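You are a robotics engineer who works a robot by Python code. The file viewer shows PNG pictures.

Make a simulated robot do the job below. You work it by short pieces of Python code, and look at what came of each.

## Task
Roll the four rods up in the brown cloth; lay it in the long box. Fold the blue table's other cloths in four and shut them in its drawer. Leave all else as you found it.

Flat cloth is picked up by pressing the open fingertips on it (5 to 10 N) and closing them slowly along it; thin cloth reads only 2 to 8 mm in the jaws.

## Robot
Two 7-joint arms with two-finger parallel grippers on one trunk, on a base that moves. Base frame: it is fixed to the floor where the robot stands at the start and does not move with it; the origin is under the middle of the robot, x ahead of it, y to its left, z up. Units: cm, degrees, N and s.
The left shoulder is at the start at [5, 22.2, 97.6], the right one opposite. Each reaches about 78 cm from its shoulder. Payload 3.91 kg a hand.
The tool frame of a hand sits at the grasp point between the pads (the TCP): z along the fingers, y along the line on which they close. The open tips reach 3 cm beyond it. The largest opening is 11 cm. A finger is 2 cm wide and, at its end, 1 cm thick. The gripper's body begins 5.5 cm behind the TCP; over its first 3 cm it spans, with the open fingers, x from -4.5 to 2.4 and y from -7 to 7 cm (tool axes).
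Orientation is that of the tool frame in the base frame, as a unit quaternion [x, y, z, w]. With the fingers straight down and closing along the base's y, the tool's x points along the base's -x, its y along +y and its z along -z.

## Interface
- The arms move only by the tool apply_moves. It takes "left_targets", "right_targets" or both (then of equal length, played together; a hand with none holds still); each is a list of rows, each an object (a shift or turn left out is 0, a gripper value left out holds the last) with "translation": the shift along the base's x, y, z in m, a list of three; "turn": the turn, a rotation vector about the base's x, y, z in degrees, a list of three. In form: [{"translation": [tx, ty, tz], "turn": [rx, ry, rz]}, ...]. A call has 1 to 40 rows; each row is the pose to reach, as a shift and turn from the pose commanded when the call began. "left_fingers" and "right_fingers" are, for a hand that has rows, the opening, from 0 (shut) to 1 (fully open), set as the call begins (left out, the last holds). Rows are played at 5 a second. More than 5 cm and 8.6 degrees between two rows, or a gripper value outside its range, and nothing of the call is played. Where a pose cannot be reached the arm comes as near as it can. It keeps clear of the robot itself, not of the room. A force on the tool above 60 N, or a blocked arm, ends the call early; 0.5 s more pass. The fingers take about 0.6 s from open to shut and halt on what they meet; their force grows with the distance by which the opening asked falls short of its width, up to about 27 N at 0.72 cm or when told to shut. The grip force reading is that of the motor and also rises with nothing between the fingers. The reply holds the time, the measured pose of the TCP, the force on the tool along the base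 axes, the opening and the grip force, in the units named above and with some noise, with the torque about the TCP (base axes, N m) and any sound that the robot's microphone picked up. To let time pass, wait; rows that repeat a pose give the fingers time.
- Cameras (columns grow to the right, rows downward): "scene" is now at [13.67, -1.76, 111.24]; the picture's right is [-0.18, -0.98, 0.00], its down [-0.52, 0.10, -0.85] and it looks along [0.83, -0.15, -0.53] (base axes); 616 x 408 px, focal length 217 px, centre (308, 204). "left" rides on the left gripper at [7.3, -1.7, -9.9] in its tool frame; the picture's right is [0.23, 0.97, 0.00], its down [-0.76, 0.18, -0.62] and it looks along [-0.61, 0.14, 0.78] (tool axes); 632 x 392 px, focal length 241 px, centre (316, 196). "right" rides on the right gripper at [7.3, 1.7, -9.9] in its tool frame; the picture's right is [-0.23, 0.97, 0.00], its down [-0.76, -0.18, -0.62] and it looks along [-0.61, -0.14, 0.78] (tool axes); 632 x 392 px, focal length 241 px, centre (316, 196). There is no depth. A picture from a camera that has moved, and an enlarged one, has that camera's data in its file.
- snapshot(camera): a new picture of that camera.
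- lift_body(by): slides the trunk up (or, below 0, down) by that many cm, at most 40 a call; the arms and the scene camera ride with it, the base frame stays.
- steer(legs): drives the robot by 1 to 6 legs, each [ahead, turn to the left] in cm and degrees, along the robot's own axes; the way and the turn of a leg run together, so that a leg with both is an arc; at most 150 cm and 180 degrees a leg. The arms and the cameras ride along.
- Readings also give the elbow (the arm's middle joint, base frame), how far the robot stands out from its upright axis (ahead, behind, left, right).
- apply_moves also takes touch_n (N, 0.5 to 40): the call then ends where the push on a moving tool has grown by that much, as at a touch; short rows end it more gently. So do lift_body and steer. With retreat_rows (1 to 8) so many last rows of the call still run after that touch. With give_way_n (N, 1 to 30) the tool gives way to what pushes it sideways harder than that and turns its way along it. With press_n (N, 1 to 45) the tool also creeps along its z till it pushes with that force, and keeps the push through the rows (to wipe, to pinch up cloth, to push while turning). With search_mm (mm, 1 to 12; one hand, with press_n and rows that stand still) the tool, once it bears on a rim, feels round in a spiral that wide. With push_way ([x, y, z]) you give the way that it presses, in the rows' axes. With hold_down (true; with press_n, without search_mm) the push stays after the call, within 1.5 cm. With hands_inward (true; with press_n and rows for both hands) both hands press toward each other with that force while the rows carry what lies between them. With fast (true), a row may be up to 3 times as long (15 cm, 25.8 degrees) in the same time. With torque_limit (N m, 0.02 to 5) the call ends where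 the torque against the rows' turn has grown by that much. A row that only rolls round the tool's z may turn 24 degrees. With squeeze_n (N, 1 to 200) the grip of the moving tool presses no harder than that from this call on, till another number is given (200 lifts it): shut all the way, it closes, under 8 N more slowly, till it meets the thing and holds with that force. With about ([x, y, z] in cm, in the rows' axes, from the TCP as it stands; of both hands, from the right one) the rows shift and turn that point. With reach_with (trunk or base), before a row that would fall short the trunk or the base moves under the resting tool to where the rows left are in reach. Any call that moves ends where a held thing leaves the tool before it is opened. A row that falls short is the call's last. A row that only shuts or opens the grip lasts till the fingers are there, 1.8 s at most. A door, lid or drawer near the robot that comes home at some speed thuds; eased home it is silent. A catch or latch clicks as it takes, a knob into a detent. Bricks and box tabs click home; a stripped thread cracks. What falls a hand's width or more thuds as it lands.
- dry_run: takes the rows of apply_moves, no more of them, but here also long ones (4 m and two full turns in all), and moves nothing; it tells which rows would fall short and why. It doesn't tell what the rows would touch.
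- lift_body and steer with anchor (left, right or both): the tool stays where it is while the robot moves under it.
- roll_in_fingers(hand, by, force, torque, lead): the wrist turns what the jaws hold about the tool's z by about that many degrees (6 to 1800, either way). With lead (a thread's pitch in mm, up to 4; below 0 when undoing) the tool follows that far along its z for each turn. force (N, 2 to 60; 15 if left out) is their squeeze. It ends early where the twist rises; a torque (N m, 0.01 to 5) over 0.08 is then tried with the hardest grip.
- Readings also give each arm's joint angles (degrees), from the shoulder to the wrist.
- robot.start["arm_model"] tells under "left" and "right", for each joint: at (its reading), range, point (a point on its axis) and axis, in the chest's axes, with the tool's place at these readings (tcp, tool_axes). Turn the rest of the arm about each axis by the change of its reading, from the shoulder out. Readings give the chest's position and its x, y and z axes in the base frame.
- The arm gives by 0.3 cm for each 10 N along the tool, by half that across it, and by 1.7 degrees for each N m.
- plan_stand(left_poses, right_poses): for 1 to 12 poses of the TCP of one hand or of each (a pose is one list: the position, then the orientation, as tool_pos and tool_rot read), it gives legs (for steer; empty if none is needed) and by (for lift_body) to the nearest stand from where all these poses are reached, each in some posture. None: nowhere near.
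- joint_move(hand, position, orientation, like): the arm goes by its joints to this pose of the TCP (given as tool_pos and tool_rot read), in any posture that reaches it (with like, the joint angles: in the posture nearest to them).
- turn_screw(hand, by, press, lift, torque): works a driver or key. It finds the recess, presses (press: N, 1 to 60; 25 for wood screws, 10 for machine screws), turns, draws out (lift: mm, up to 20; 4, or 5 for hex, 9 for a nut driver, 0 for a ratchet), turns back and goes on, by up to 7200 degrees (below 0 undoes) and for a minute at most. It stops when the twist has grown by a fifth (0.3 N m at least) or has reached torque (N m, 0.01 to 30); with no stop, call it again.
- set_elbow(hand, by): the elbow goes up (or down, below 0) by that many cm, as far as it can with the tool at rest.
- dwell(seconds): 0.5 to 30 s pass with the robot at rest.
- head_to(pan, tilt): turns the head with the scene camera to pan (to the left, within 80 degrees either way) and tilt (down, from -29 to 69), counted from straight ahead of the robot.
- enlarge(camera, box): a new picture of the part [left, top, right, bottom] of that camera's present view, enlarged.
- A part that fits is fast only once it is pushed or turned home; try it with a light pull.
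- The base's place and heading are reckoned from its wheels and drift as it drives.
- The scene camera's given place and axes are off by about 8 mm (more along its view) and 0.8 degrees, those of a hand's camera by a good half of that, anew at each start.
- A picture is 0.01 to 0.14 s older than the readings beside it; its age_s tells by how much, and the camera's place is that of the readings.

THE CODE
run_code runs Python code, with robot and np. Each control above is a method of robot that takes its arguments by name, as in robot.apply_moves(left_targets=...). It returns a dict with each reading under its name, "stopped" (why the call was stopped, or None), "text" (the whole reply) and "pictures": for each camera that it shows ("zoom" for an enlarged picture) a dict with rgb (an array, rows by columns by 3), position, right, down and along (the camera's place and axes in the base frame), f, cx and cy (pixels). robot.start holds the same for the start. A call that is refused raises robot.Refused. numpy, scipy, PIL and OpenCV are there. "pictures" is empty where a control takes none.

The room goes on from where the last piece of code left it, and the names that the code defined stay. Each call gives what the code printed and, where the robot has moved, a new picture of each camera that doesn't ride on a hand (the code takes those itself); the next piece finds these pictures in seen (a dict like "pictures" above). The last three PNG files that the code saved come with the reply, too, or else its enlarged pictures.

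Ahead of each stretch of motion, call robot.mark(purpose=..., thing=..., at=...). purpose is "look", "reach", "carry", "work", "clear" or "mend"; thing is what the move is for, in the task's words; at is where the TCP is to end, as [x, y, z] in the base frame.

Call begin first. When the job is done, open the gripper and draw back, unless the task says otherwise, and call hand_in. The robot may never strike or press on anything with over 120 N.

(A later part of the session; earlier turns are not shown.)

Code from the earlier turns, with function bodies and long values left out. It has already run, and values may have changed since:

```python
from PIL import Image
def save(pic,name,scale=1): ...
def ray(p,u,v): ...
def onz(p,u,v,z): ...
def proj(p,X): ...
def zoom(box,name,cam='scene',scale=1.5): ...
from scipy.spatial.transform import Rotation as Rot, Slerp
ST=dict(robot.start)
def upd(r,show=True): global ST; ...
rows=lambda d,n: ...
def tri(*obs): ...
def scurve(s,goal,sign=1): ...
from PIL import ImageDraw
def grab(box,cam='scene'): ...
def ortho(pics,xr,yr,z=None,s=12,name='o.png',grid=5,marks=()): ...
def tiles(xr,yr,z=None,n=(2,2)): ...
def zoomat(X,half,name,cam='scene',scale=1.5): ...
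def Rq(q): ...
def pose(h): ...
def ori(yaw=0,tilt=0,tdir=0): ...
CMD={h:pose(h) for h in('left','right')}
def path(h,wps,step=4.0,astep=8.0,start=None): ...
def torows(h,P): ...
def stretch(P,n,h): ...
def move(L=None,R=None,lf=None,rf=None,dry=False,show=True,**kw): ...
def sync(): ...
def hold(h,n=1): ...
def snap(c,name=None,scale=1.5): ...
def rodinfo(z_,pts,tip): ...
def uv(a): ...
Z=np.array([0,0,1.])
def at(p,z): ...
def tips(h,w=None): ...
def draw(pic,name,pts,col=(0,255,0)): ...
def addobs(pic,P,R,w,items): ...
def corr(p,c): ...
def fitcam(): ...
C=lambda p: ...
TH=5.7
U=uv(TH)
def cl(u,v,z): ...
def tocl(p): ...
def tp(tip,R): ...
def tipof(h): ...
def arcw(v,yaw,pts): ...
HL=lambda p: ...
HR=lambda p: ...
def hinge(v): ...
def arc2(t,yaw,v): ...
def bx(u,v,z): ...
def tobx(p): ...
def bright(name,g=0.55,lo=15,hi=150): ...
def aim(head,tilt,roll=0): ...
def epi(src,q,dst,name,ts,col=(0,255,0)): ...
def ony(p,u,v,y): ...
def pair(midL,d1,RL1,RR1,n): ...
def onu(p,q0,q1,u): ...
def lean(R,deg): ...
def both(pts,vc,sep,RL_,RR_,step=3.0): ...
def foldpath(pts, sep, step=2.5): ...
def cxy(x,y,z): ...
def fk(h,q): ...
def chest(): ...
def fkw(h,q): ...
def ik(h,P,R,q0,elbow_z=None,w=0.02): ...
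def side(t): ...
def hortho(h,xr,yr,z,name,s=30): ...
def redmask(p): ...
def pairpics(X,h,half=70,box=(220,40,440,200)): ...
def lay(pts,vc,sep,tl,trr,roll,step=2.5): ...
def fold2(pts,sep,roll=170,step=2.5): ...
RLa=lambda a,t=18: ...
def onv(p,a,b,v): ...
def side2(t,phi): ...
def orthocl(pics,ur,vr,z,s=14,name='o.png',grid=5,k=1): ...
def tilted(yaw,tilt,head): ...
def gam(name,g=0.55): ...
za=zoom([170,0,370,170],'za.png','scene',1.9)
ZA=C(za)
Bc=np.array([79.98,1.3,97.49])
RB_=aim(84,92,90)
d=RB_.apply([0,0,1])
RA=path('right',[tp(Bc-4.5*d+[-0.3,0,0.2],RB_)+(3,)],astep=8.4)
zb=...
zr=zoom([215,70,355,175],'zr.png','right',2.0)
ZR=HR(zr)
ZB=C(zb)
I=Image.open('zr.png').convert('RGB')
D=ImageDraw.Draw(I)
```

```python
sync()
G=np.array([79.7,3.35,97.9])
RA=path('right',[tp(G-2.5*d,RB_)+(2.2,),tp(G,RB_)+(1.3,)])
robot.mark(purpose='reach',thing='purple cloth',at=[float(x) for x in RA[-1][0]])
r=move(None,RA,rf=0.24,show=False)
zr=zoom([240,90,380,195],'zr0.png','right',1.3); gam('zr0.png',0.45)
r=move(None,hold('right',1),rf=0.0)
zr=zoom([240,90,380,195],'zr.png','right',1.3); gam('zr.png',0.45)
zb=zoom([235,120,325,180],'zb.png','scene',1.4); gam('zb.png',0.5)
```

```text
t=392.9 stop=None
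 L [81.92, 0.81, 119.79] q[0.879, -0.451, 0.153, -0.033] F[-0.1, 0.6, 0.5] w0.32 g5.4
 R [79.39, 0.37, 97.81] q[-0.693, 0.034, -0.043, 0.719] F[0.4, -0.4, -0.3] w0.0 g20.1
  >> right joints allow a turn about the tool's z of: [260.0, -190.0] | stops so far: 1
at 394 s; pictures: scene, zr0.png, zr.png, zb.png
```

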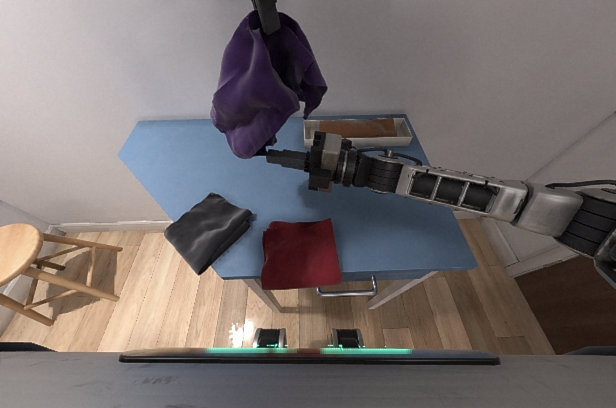

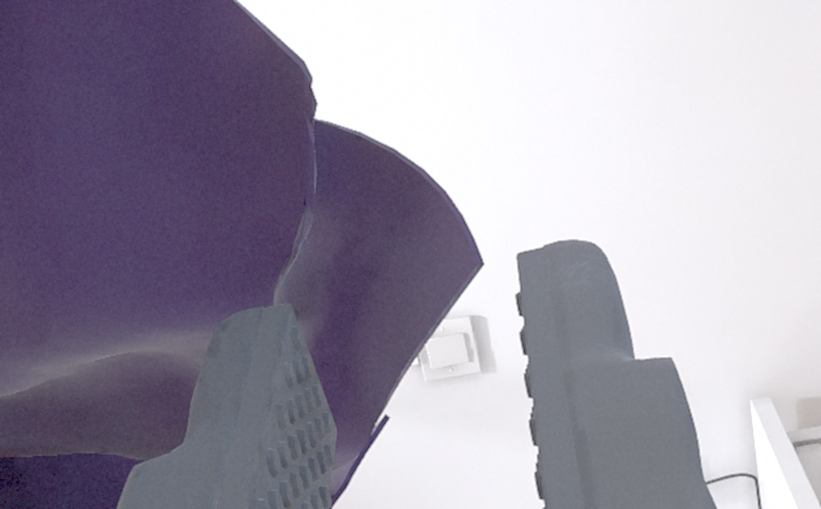

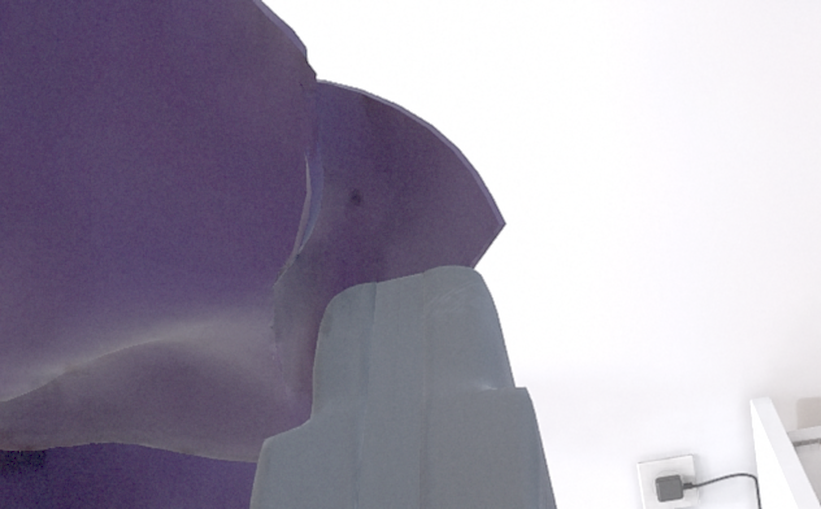

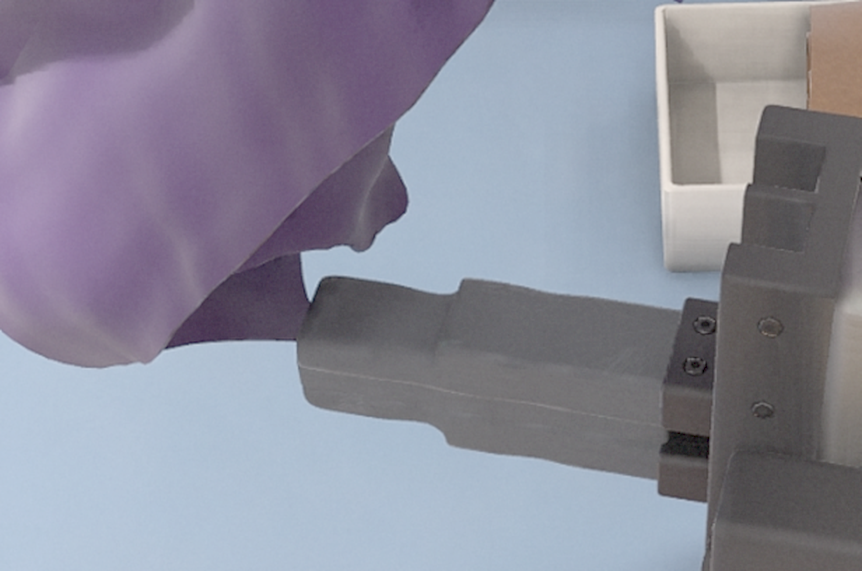

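```python
zr=zoom([240,90,380,195],'zr.png','right',1.3); gam('zr.png',0.45)
zb=zoom([235,120,325,180],'zb.png','scene',1.4); gam('zb.png',0.5)
ZR=HR(zr); ZB=C(zb)
for q in [(335,342),(350,342),(365,343)]:
    X,e=tri((ZR,503,223),(ZB,*q)); print(q,X,e)
X,e=tri((ZR,315,78),(ZB,365,247)); print('pleat',X,e)
X,e=tri((ZR,430,125),(ZB,301,262)); print('edge',X,e)
print(tipof('right'),ZR['position'])
```

```text
(335, 342) [81.02  3.28 96.66] 0.09
(350, 342) [81.11  2.98 96.62] 0.11
(365, 343) [81.18  2.69 96.58] 0.14
pleat [82.92  2.73 98.04] 0.44
edge [82.23  4.06 97.48] 0.08
[79.71540004  3.35018926 97.92219088] [ 85.57891 -10.21382  95.73244]
at 395 s; pictures: zr.png, zb.png
```

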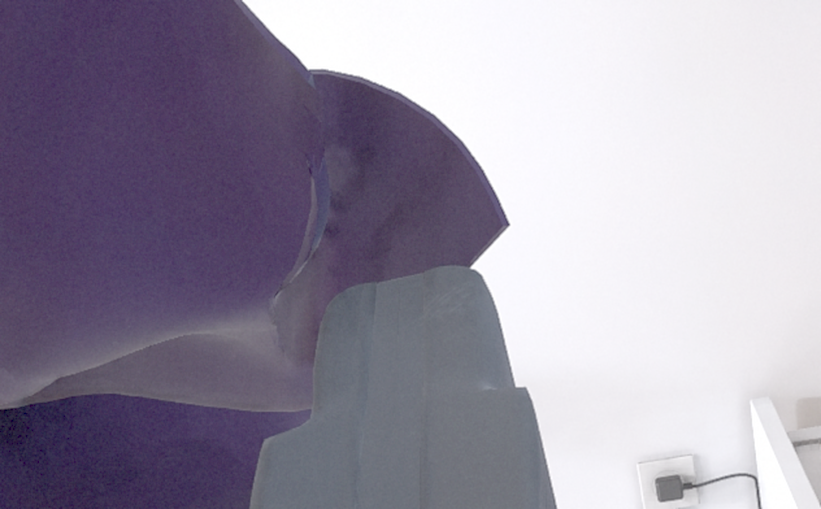

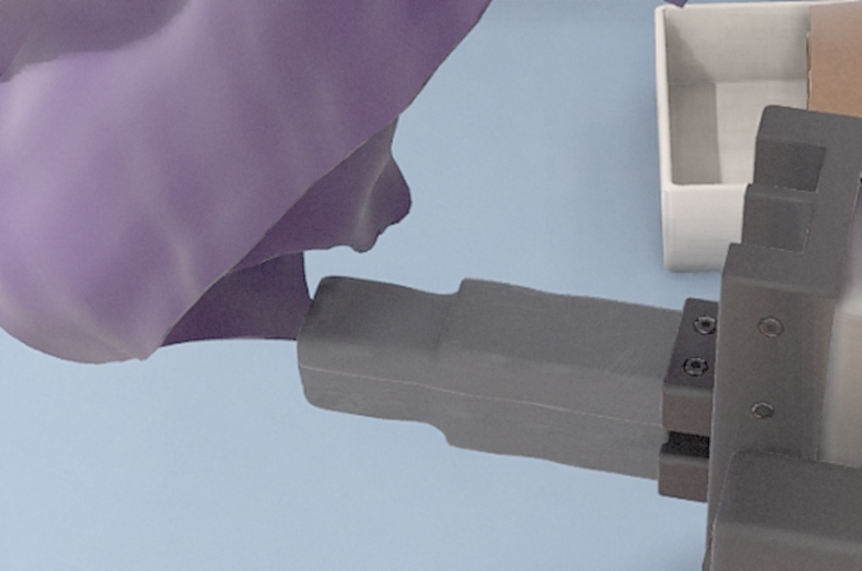

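```python
sync()
RB2=aim(86,108,90); d2=RB2.apply([0,0,1])
G=np.array([80.95,4.7,97.1])
RA=path('right',[tp([79.9,1.5,97.2],aim(85,99,90))+(2,),tp(G-3.2*d2,RB2)+(2,)])
RA2=path('right',[tp(G,RB2)+(1.1,)],start=RA[-1])
if 'every row' in move(None,RA+RA2,dry=True):
    robot.mark(purpose='mend',thing='purple cloth',at=[float(x) for x in RA2[-1][0]])
    r=move(None,RA,rf=0.2)
    print(ST['right_elbow'])
    zr=zoom([240,70,380,175],'zr.png','right',1.4); gam('zr.png',0.45)
    zb=zoom([235,120,325,180],'zb.png','scene',1.4); gam('zb.png',0.5)
```

```text
dry 7 rows: every row is in reach
t=396.3 stop=None
 L [81.92, 0.8, 119.8] q[0.879, -0.451, 0.153, -0.033] F[-0.2, 0.7, 0.6] w0.32 g5.7
 R [80.62, -1.27, 95.17] q[-0.588, 0.022, -0.026, 0.808] F[-1.2, -0.1, -0.4] w2.2 g0.1
  >> right joints allow a turn about the tool's z of: [250.0, -170.0] | stops so far: 1
[63.3, -41.7, 97.9]
at 397 s; pictures: scene, zr.png, zb.png
```

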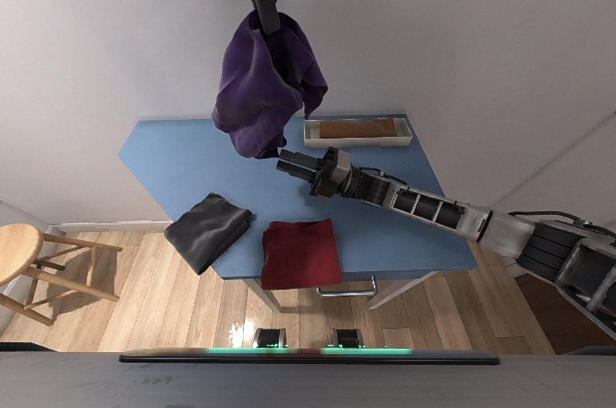

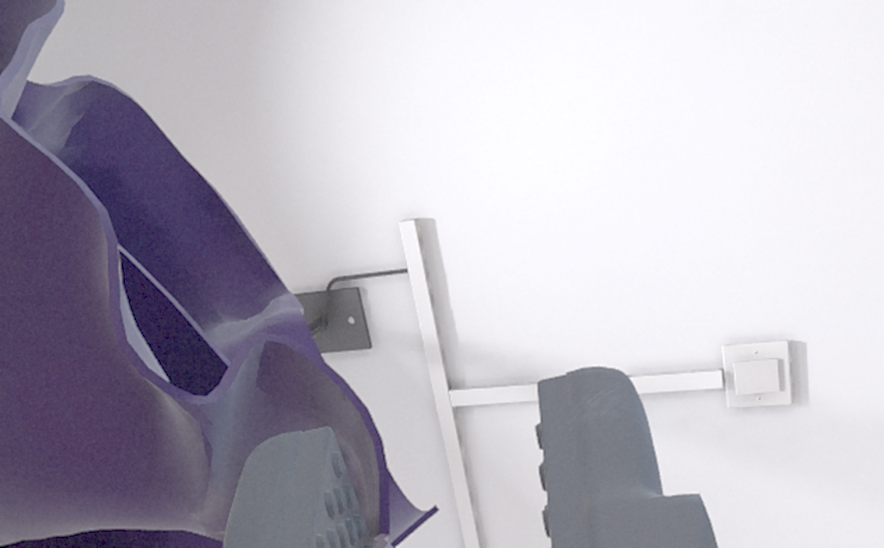

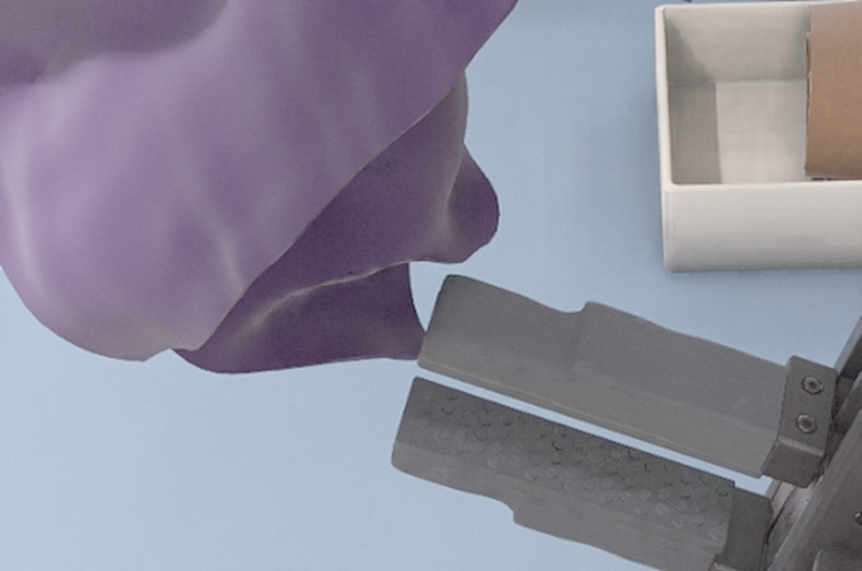

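```python
zr=zoom([260,130,360,215],'zr.png','right',1.7); gam('zr.png',0.45)
zb=zoom([255,135,305,172],'zb.png','scene',1.6); gam('zb.png',0.5)
print(tipof('right'))
```

```text
[80.81843004  1.5778527  96.09214994]
at 397 s; pictures: zr.png, zb.png
```

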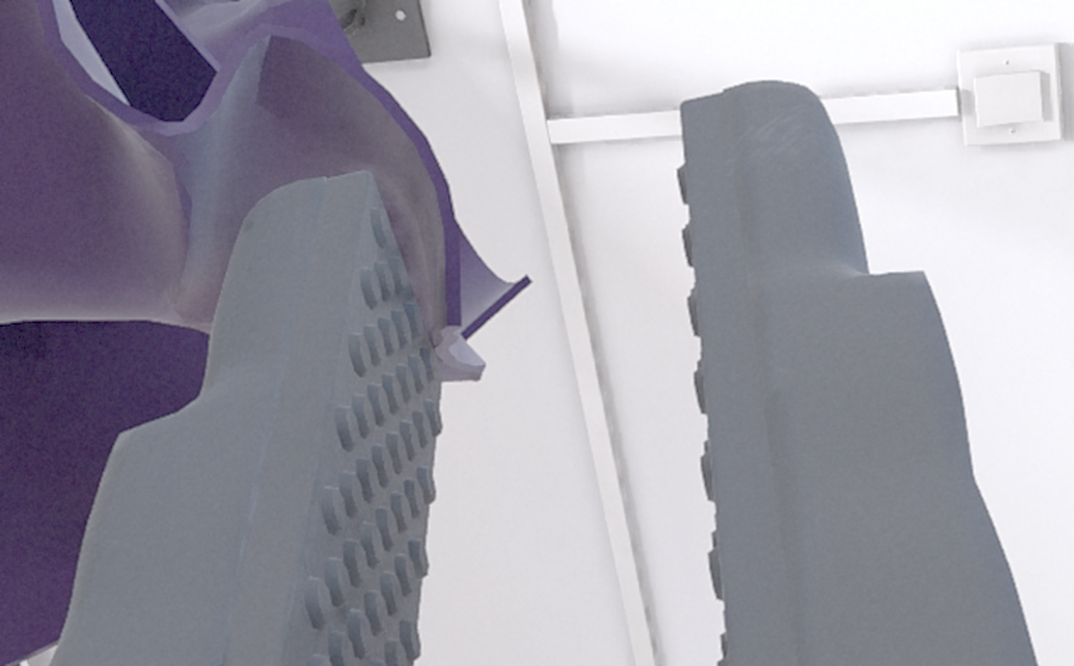

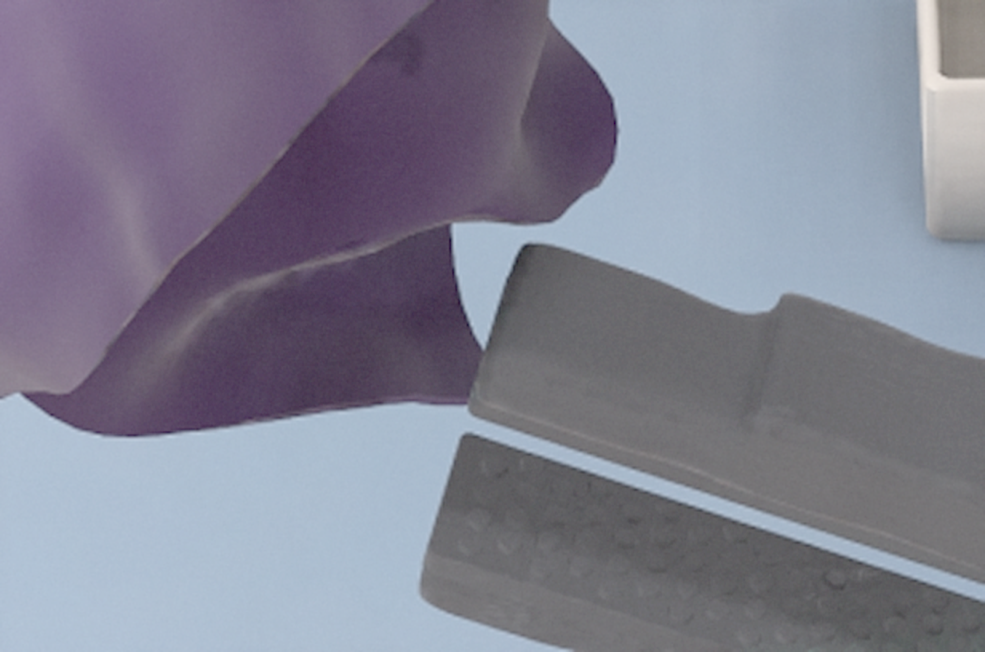

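```python
sync()
RA=path('right',[tp([80.15,1.7,96.85],RB2)+(1.2,),tp([80.05,2.9,97.45],RB2)+(1.5,)])
robot.mark(purpose='mend',thing='purple cloth',at=[float(x) for x in RA[-1][0]])
r=move(None,RA)
zr=zoom([260,120,360,205],'zr.png','right',1.5); gam('zr.png',0.45)
zb=zoom([245,130,305,172],'zb.png','scene',1.5); gam('zb.png',0.5)
```

```text
t=397.9 stop=None
 L [81.91, 0.8, 119.8] q[0.879, -0.451, 0.153, -0.033] F[-0.1, -0.1, 0.6] w0.32 g6.3
 R [79.81, 0.08, 96.5] q[-0.588, 0.019, -0.029, 0.808] F[-0.2, 0.0, -1.1] w2.2 g0.1
  >> right joints allow a turn about the tool's z of: [260.0, -170.0] | stops so far: 1
at 399 s; pictures: scene, zr.png, zb.png
```

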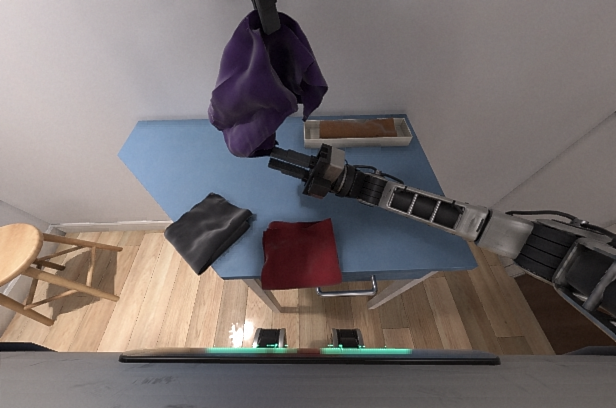

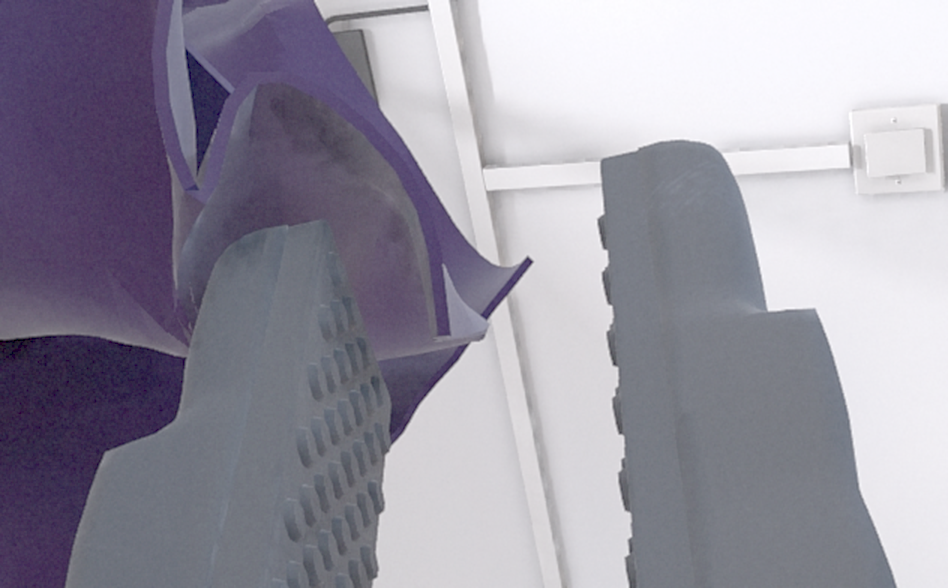

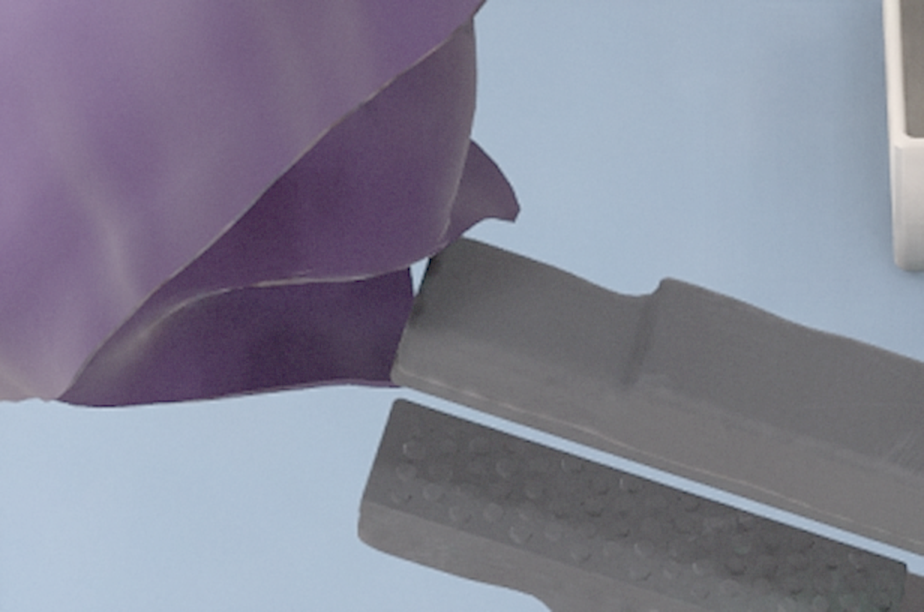

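```python
sync()
RA=path('right',[tp([79.5,3.1,96.85],RB2)+(1.2,)])+[]
RA=RA+[RA[-1]]
robot.mark(purpose='mend',thing='purple cloth',at=[float(x) for x in RA[-1][0]])
r=move(None,RA)
zr=zoom([260,120,360,205],'zr.png','right',1.5); gam('zr.png',0.45)
zb=zoom([245,130,305,172],'zb.png','scene',1.5); gam('zb.png',0.5)
```

```text
t=399.3 stop=None
 L [81.92, 0.81, 119.79] q[0.879, -0.451, 0.153, -0.033] F[-0.2, 0.1, 0.4] w0.32 g6.0
 R [79.3, 0.26, 95.93] q[-0.588, 0.02, -0.029, 0.808] F[-0.7, 1.1, 1.0] w2.2 g0.2
  >> right joints allow a turn about the tool's z of: [260.0, -170.0] | stops so far: 1
at 399 s; pictures: scene, zr.png, zb.png
```

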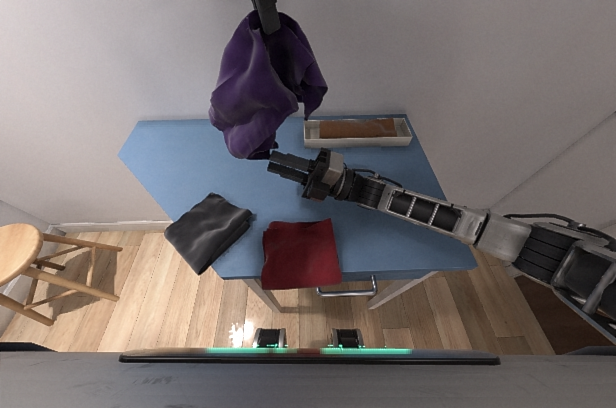

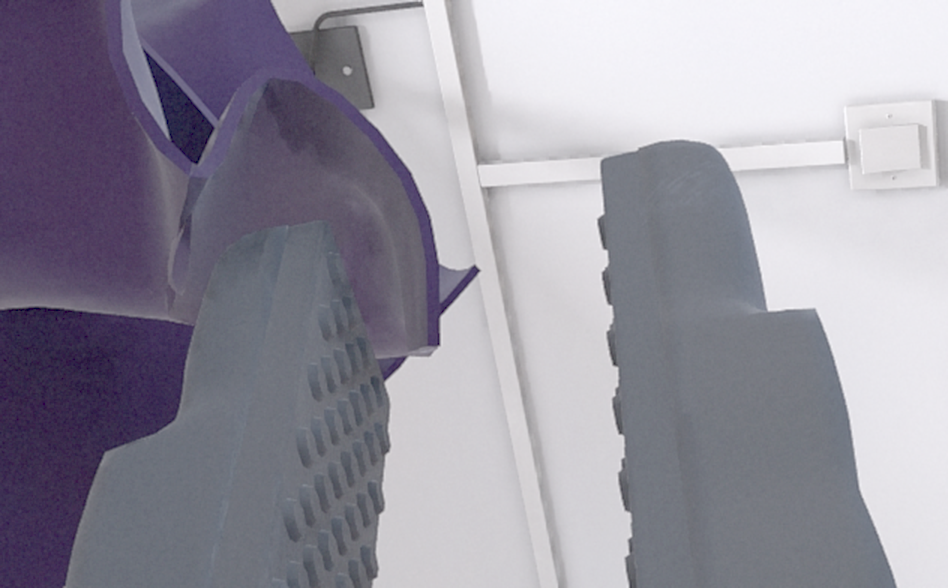

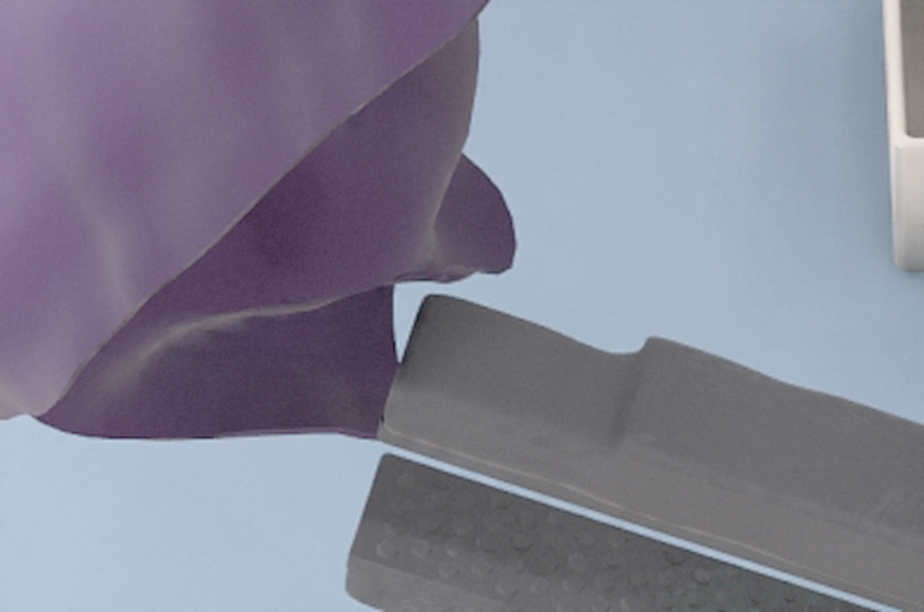

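```python
ZR=HR(zr); ZB=C(zb); p_,R_=pose('right')
for q in [(420,438),(440,438),(460,438)]:
    X,e=tri((ZR,438,347),(ZB,*q)); print(q,X,e,R_.inv().apply(X-p_).round(2))
for a_,b_ in [((430,230),(397,360)),((385,145),(393,300)),((195,170),(500,272)),((380,358),(330,433)),((175,300),(170,340))]:
    X,e=tri((ZR,*a_),(ZB,*b_)); print(a_,b_,X,e,R_.inv().apply(X-p_).round(2))
# check on the finger's own corners
w=ST['right_width']/2
for sx in(1,-1):
  for sy in(1,-1):
    X=p_+R_.apply([sx,sy*w,3]); print(sx,sy,proj(ZR,X).round(),proj(ZB,X).round())
```

```text
(420, 438) [79.22  2.44 97.27] 0.0 [-0.23 -0.61  2.48]
(440, 438) [79.35  2.21 97.15] 0.0 [-0.09 -0.56  2.23]
(460, 438) [79.49  1.98 97.03] 0.0 [ 0.07 -0.51  1.98]
(430, 230) (397, 360) [80.23  2.9  97.42] 0.17 [ 0.74 -0.59  3.03]
(385, 145) (393, 300) [80.98  3.04 97.73] 0.19 [ 1.48 -0.82  3.3 ]
(195, 170) (500, 272) [81.32  1.54 98.4 ] 0.1 [ 1.93 -1.91  2.11]
(380, 358) (330, 433) [78.46  3.34 98.27] 0.16 [-1.05 -1.3   3.59]
(175, 300) (170, 340) [ 78.07   4.69 100.88] 0.71 [-1.53 -3.38  5.65]
1 1 [600. 153.] [383. 442.]
1 -1 [348. 206.] [410. 334.]
-1 1 [642. 350.] [348. 549.]
-1 -1 [409. 395.] [373. 442.]
at 399 s; pictures: none, as the robot has not moved
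```

```python
sync()
RB3=aim(90,113,90)
RA=path('right',[tp([79.25,3.1,97.65],RB3)+(1.2,)])
RA=RA+[RA[-1]]
robot.mark(purpose='mend',thing='purple cloth',at=[float(x) for x in RA[-1][0]])
r=move(None,RA); print(ST['right_elbow'])
zr=zoom([260,120,360,205],'zr.png','right',1.5); gam('zr.png',0.45)
zb=zoom([245,130,305,172],'zb.png','scene',1.5); gam('zb.png',0.5)
```

```text
t=400.1 stop=None
 L [81.9, 0.79, 119.8] q[0.879, -0.451, 0.153, -0.033] F[-0.3, 0.0, 0.7] w0.32 g5.5
 R [79.24, 0.3, 96.47] q[-0.55, 0.002, 0.001, 0.835] F[-0.5, -0.3, -1.3] w2.2 g0.1
  >> right joints allow a turn about the tool's z of: [250.0, -160.0] | stops so far: 1
[63.5, -40.0, 97.2]
at 401 s; pictures: scene, zr.png, zb.png
```

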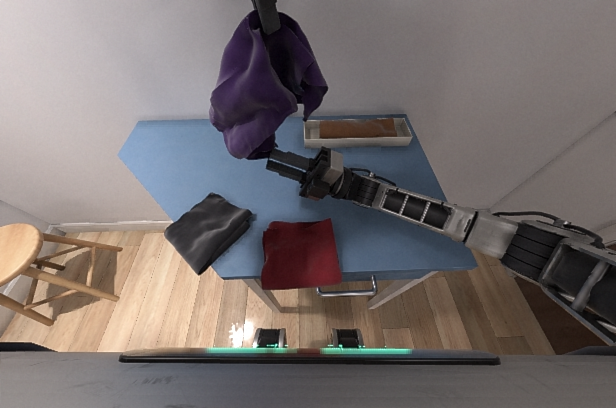

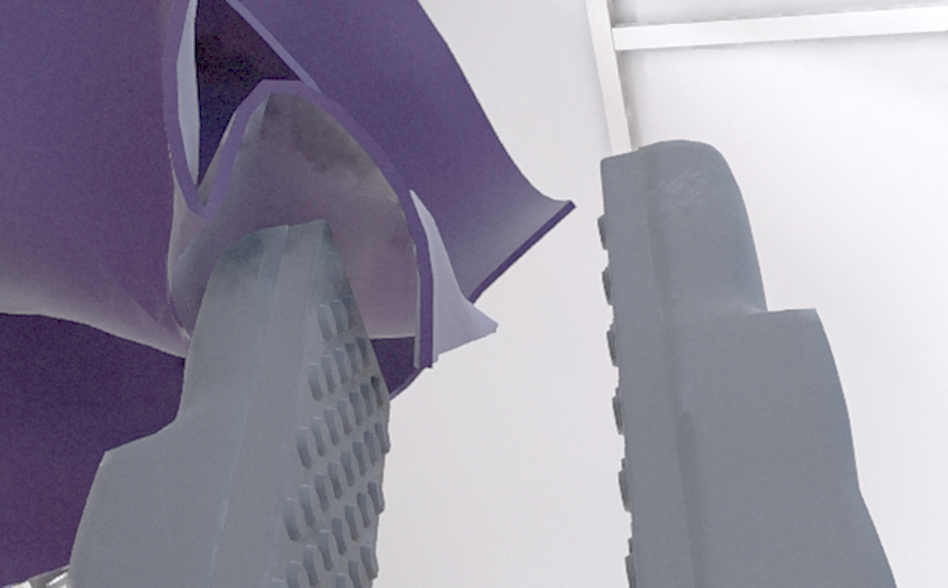

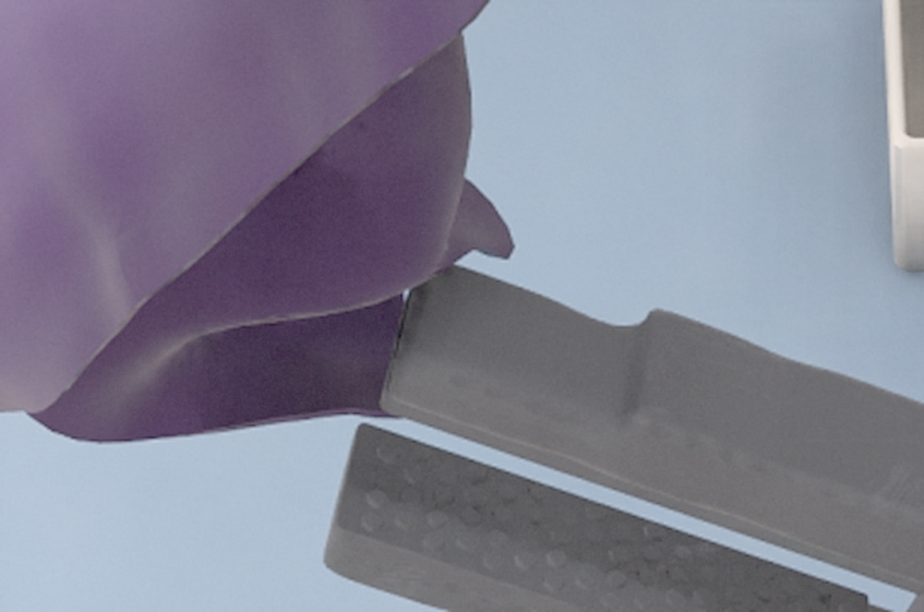

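```python
sync()
RA=path('right',[tp([79.25,3.3,97.95],RB3)+(1.2,)])
r=move(None,RA,rf=0.0)
zr=zoom([260,120,360,205],'zr.png','right',1.4); gam('zr.png',0.45)
zb=zoom([245,130,305,172],'zb.png','scene',1.4); gam('zb.png',0.5)
```

```text
t=401.7 stop=None
 L [81.92, 0.8, 119.8] q[0.879, -0.451, 0.153, -0.033] F[-0.2, 0.1, 0.6] w0.32 g5.7
 R [79.22, 0.53, 96.79] q[-0.55, 0.002, 0.001, 0.835] F[-1.0, -0.6, -0.5] w0.16 g27.0
  >> right joints allow a turn about the tool's z of: [250.0, -160.0] | stops so far: 1
at 402 s; pictures: scene, zr.png, zb.png
```

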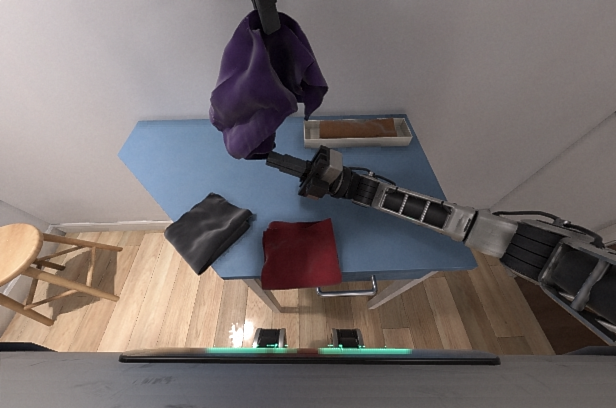

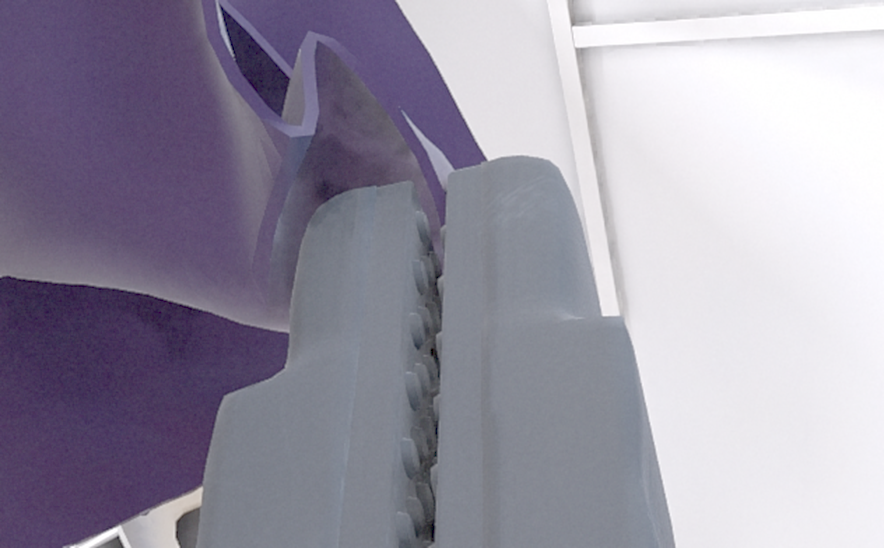

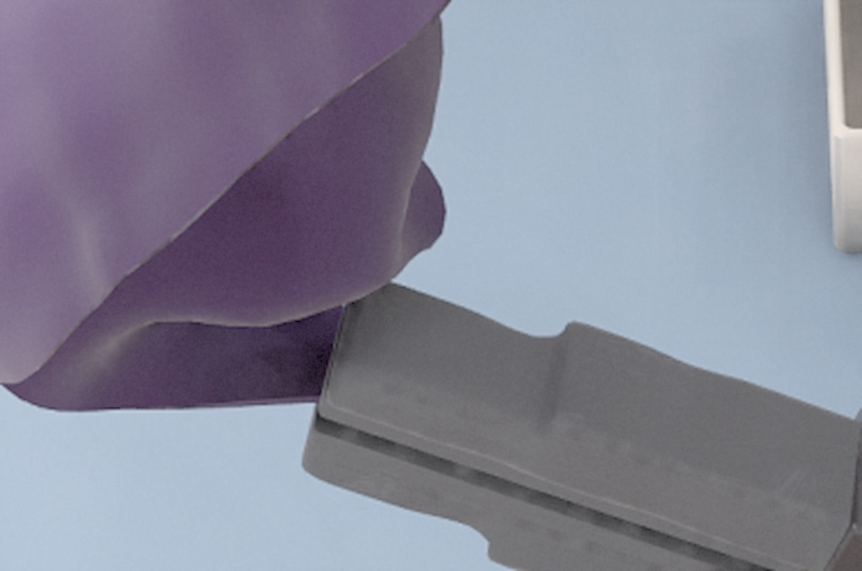

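```python
sync()
def RR_(t,yawadd): return Rot.from_rotvec(Z*np.radians(yawadd))*side(0) if t==0 else Rot.from_rotvec(U*np.radians(t))*ori(TH-180+yawadd)
RA=path('right',[tp([80,-5,104],RR_(85,5))+(3,),tp([82,-13,113],RR_(52,35))+(3,),tp([84.5,-15.3,123],RR_(18,90))+(3,)],astep=8.4)
LA=path('left',[tp([83,2.5,115],tilted(TH+112,22,-50))+(0.8,),tp([83.5,1,111],tilted(TH+102,32,-72))+(0.7,),tp([84,-3.5,107.5],tilted(TH+90,45,TH-90))+(0.7,)])
print(len(LA),len(RA))
if 'every row' in move(LA,RA,dry=True):
    robot.mark(purpose='work',thing='purple cloth',at=[float(x) for x in RA[-1][0]])
    r=move(LA,RA)
    print(ST['right_joint angles'],ST['left_joint angles'])
    za=zoom([200,0,460,200],'za.png','scene',1.6); gam('za.png')
```

```text
20 18
dry 20 rows: every row is in reach
t=406.9 stop=None
 L [83.78, -1.4, 109.68] q[0.686, -0.619, 0.284, 0.255] F[-0.9, 1.2, 1.1] w0.32 g6.2
 R [84.61, -16.12, 125.88] q[0.661, 0.735, 0.105, -0.112] F[0.0, 1.6, 1.2] w0.16 g26.7
  >> left joints allow a turn about the tool's z of: [140.0, -260.0] | right joints allow a turn about the tool's z of: [240.0, -140.0] | stops so far: 1
[125.6, 31.8, -94.5, 76.3, -51.2, 97.4, -41.1] [87.4, 39.6, -76.5, 99.6, -68.1, 62.5, -31.4]
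at 407 s; pictures: scene, za.png
```

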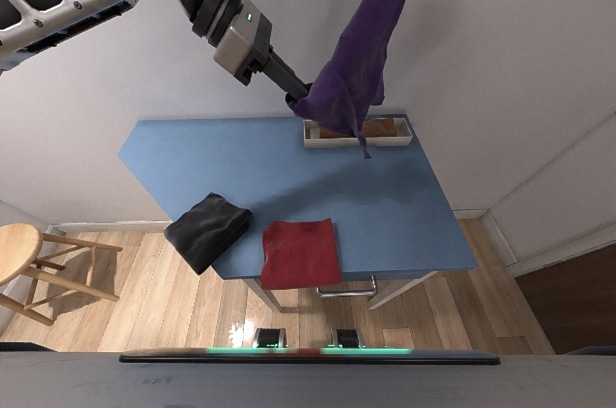

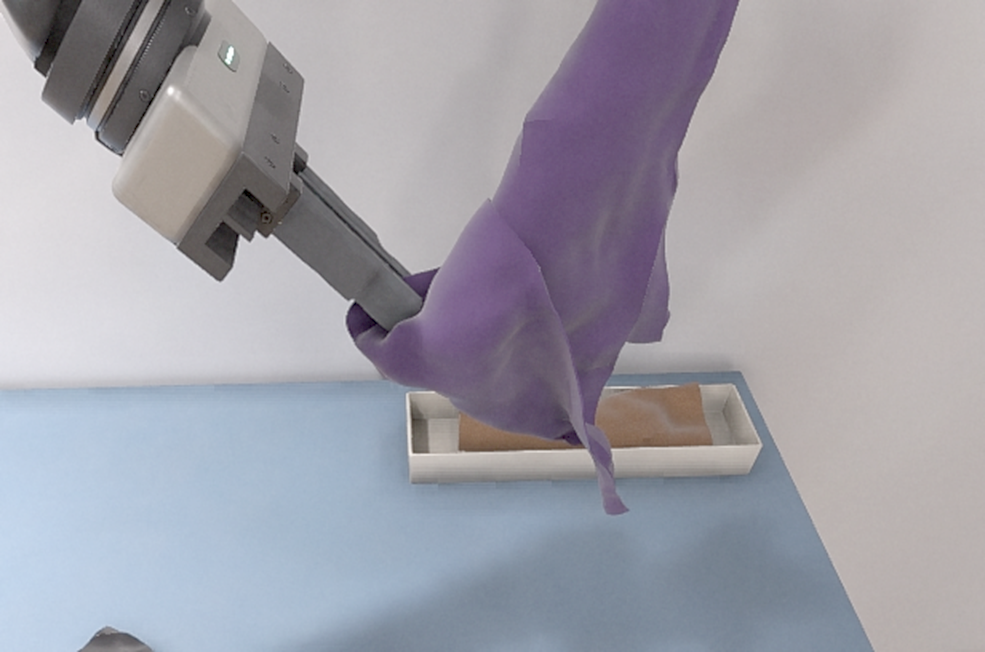

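```python
sync(); t0=tipof('left'); R0=CMD['left'][1]; zt=R0.apply([0,0,1])
LA=hold('left',1)+path('left',[tp(t0-4.5*zt,R0)+(2.3,),tp([83,3.5,106],aim(TH-90,60))+(3,),tp([82.5,3,98],aim(TH-90,80))+(3,)])
if 'every row' in move(LA,dry=True):
    robot.mark(purpose='reach',thing='purple cloth',at=[float(x) for x in LA[-1][0]])
    r=move(LA,lf=0.4)
    print(ST['left_joint angles'])
    za=zoom([270,0,470,230],'za.png','scene',2.0); gam('za.png')
    pl=snap('left','l.png',1.6); gam('l.png',0.6)
```

```text
dry 9 rows: every row is in reach
t=411.0 stop=None
 L [82.3, 5.95, 98.45] q[0.567, -0.514, 0.476, 0.433] F[-0.4, 1.5, 1.9] w4.32 g0.0
 R [84.61, -16.13, 125.86] q[0.662, 0.734, 0.105, -0.112] F[0.4, 0.7, 1.0] w0.16 g27.1
  >> left joints allow a turn about the tool's z of: [100.0, -310.0] | stops so far: 1
[46.5, 52.1, -60.4, 94.2, -34.4, 51.7, -88.2]
at 412 s; pictures: scene, za.png, l.png
```

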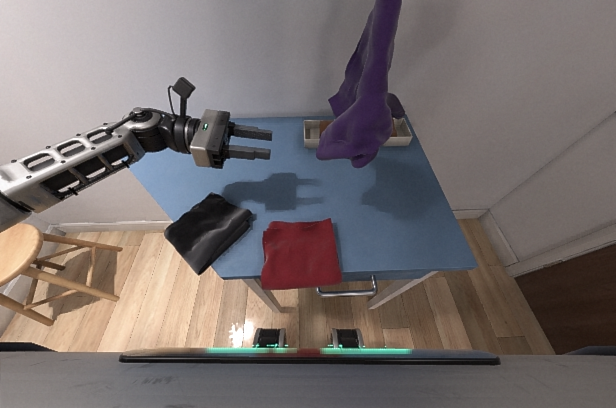

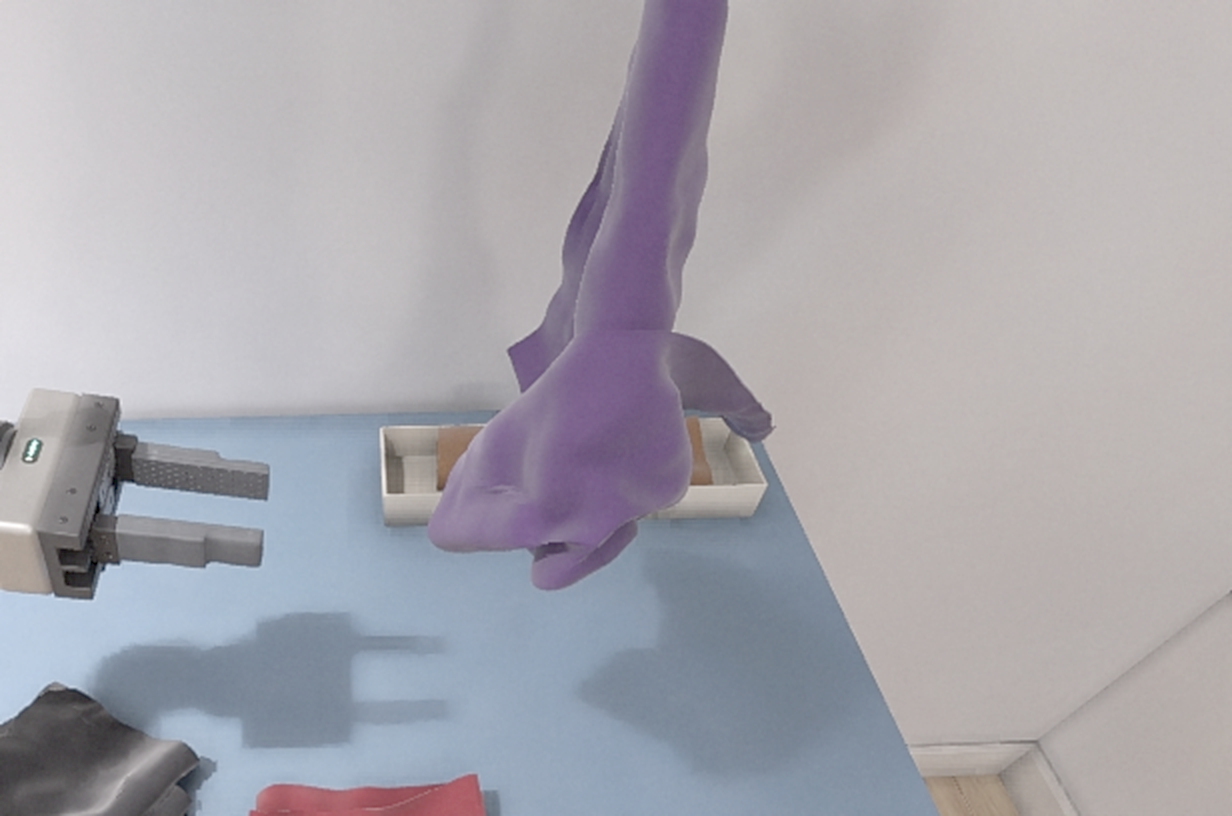

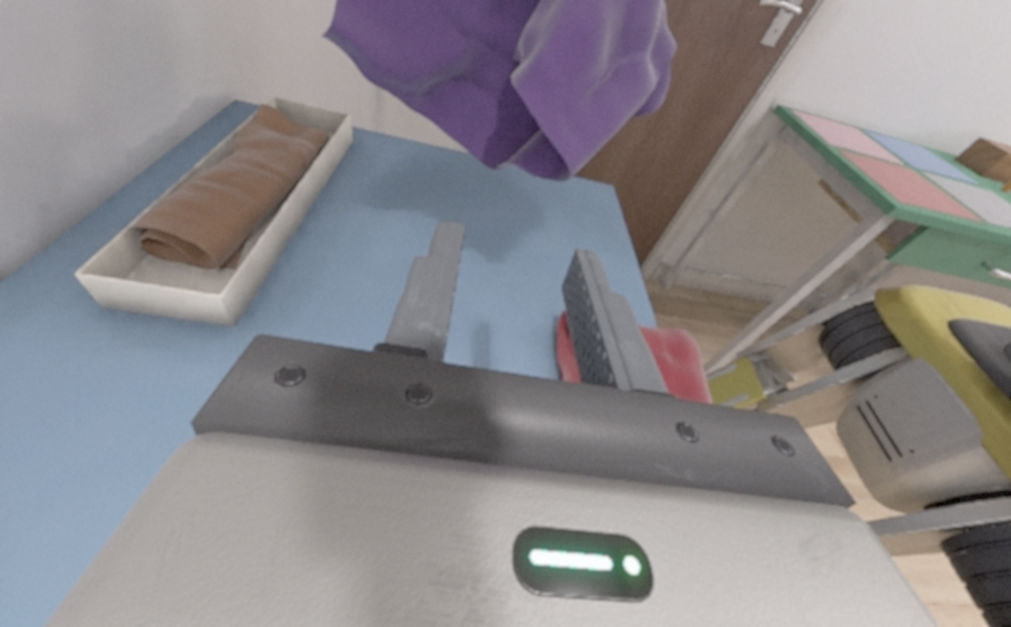

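```python
za=zoom([290,0,450,190],'za.png','scene',2.2); gam('za.png')
zl=zoom([180,0,450,135],'zl.png','left',1.9); gam('zl.png',0.6)
pr=snap('right','r0.png',1.0)
zr=zoom([190,40,440,240],'zr.png','right',1.7); gam('zr.png',0.6)
```

```text
at 417 s; pictures: zl.png, r0.png, zr.png
```

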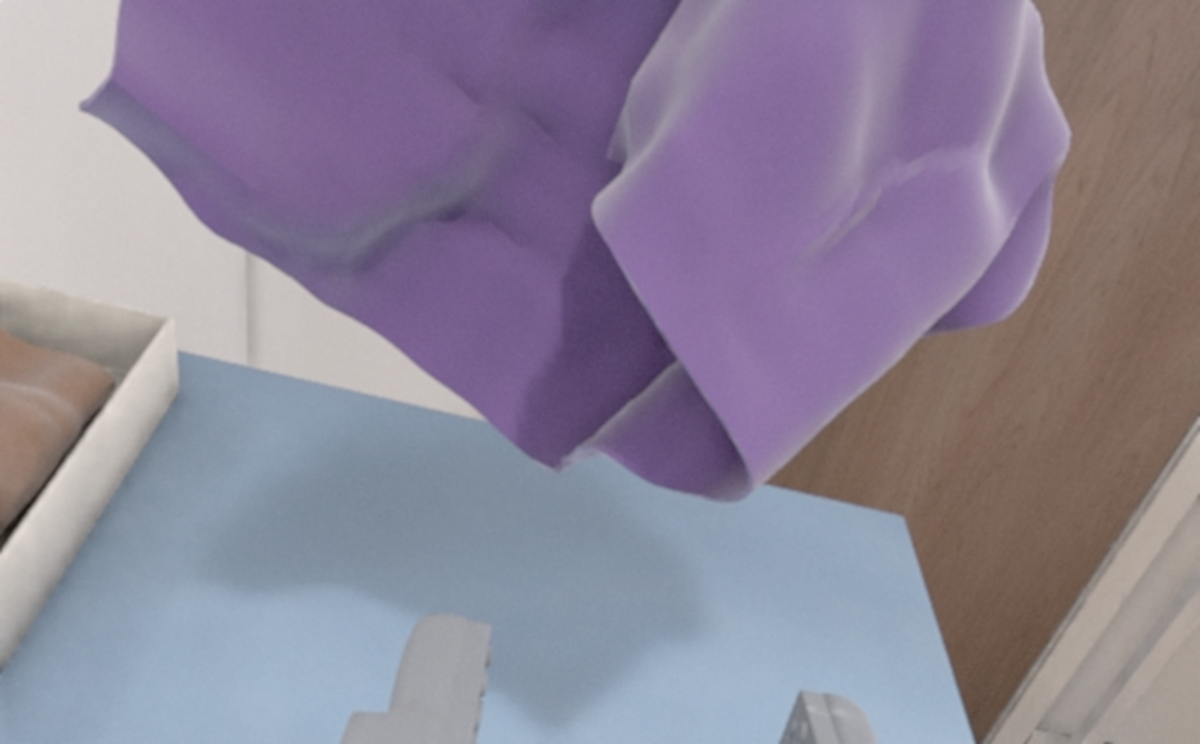

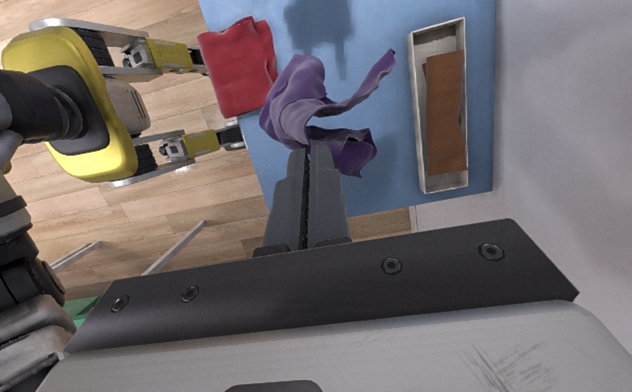

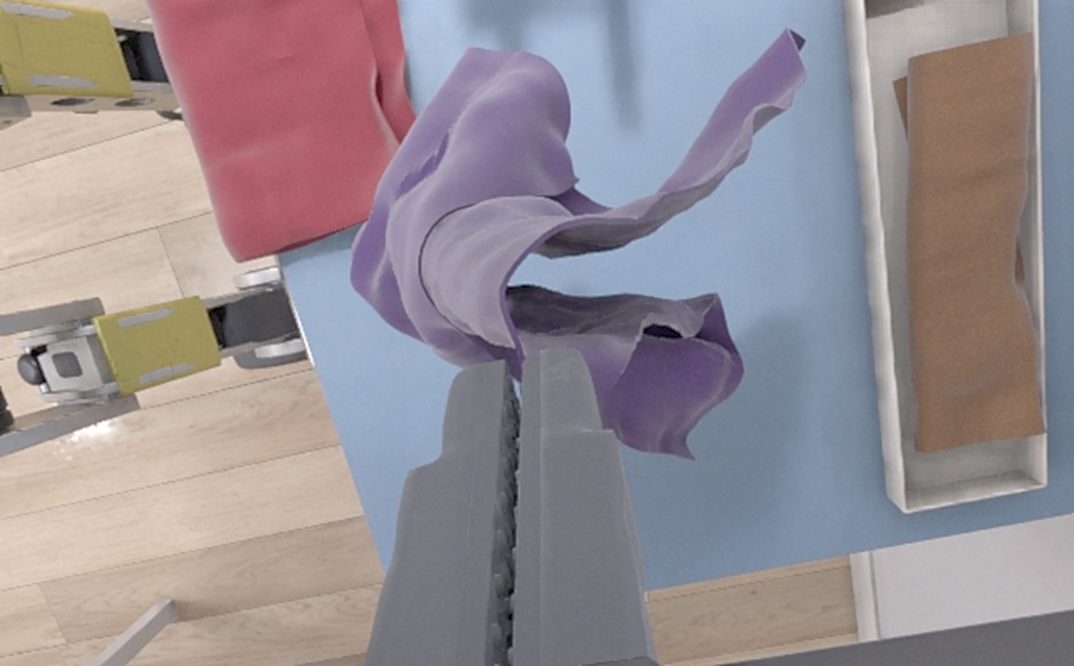

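```python
za=zoom([290,0,450,190],'za.png','scene',2.2); gam('za.png')
ZA=C(za); ZL=HL(zl); ZR=HR(zr); tr=tipof('right')
X,e=tri((ZL,82,105),(ZR,803,38)); print('left corner',X,e,np.linalg.norm(X-tr),proj(ZA,X))
for nm,a_,b_ in [('bulge',(595,208),(555,65)),('bot',(750,490),(470,50))]:
    X,e=tri((ZL,*a_),(ZR,*b_)); print(nm,X,e,proj(ZA,X))
zb=zoom([325,60,415,175],'zb.png','scene',2.0); gam('zb.png',0.5)
```

```text
left corner [ 94.83  -6.66 100.12] 0.1 26.5121663211841 [456.22878466 477.66444491]
bulge [ 85.23  -6.45 100.93] 0.23 [444.45557447 594.21876871]
bot [81.35 -4.92 97.49] 0.07 [399.67614183 723.33336925]
at 417 s; pictures: za.png, zb.png
```

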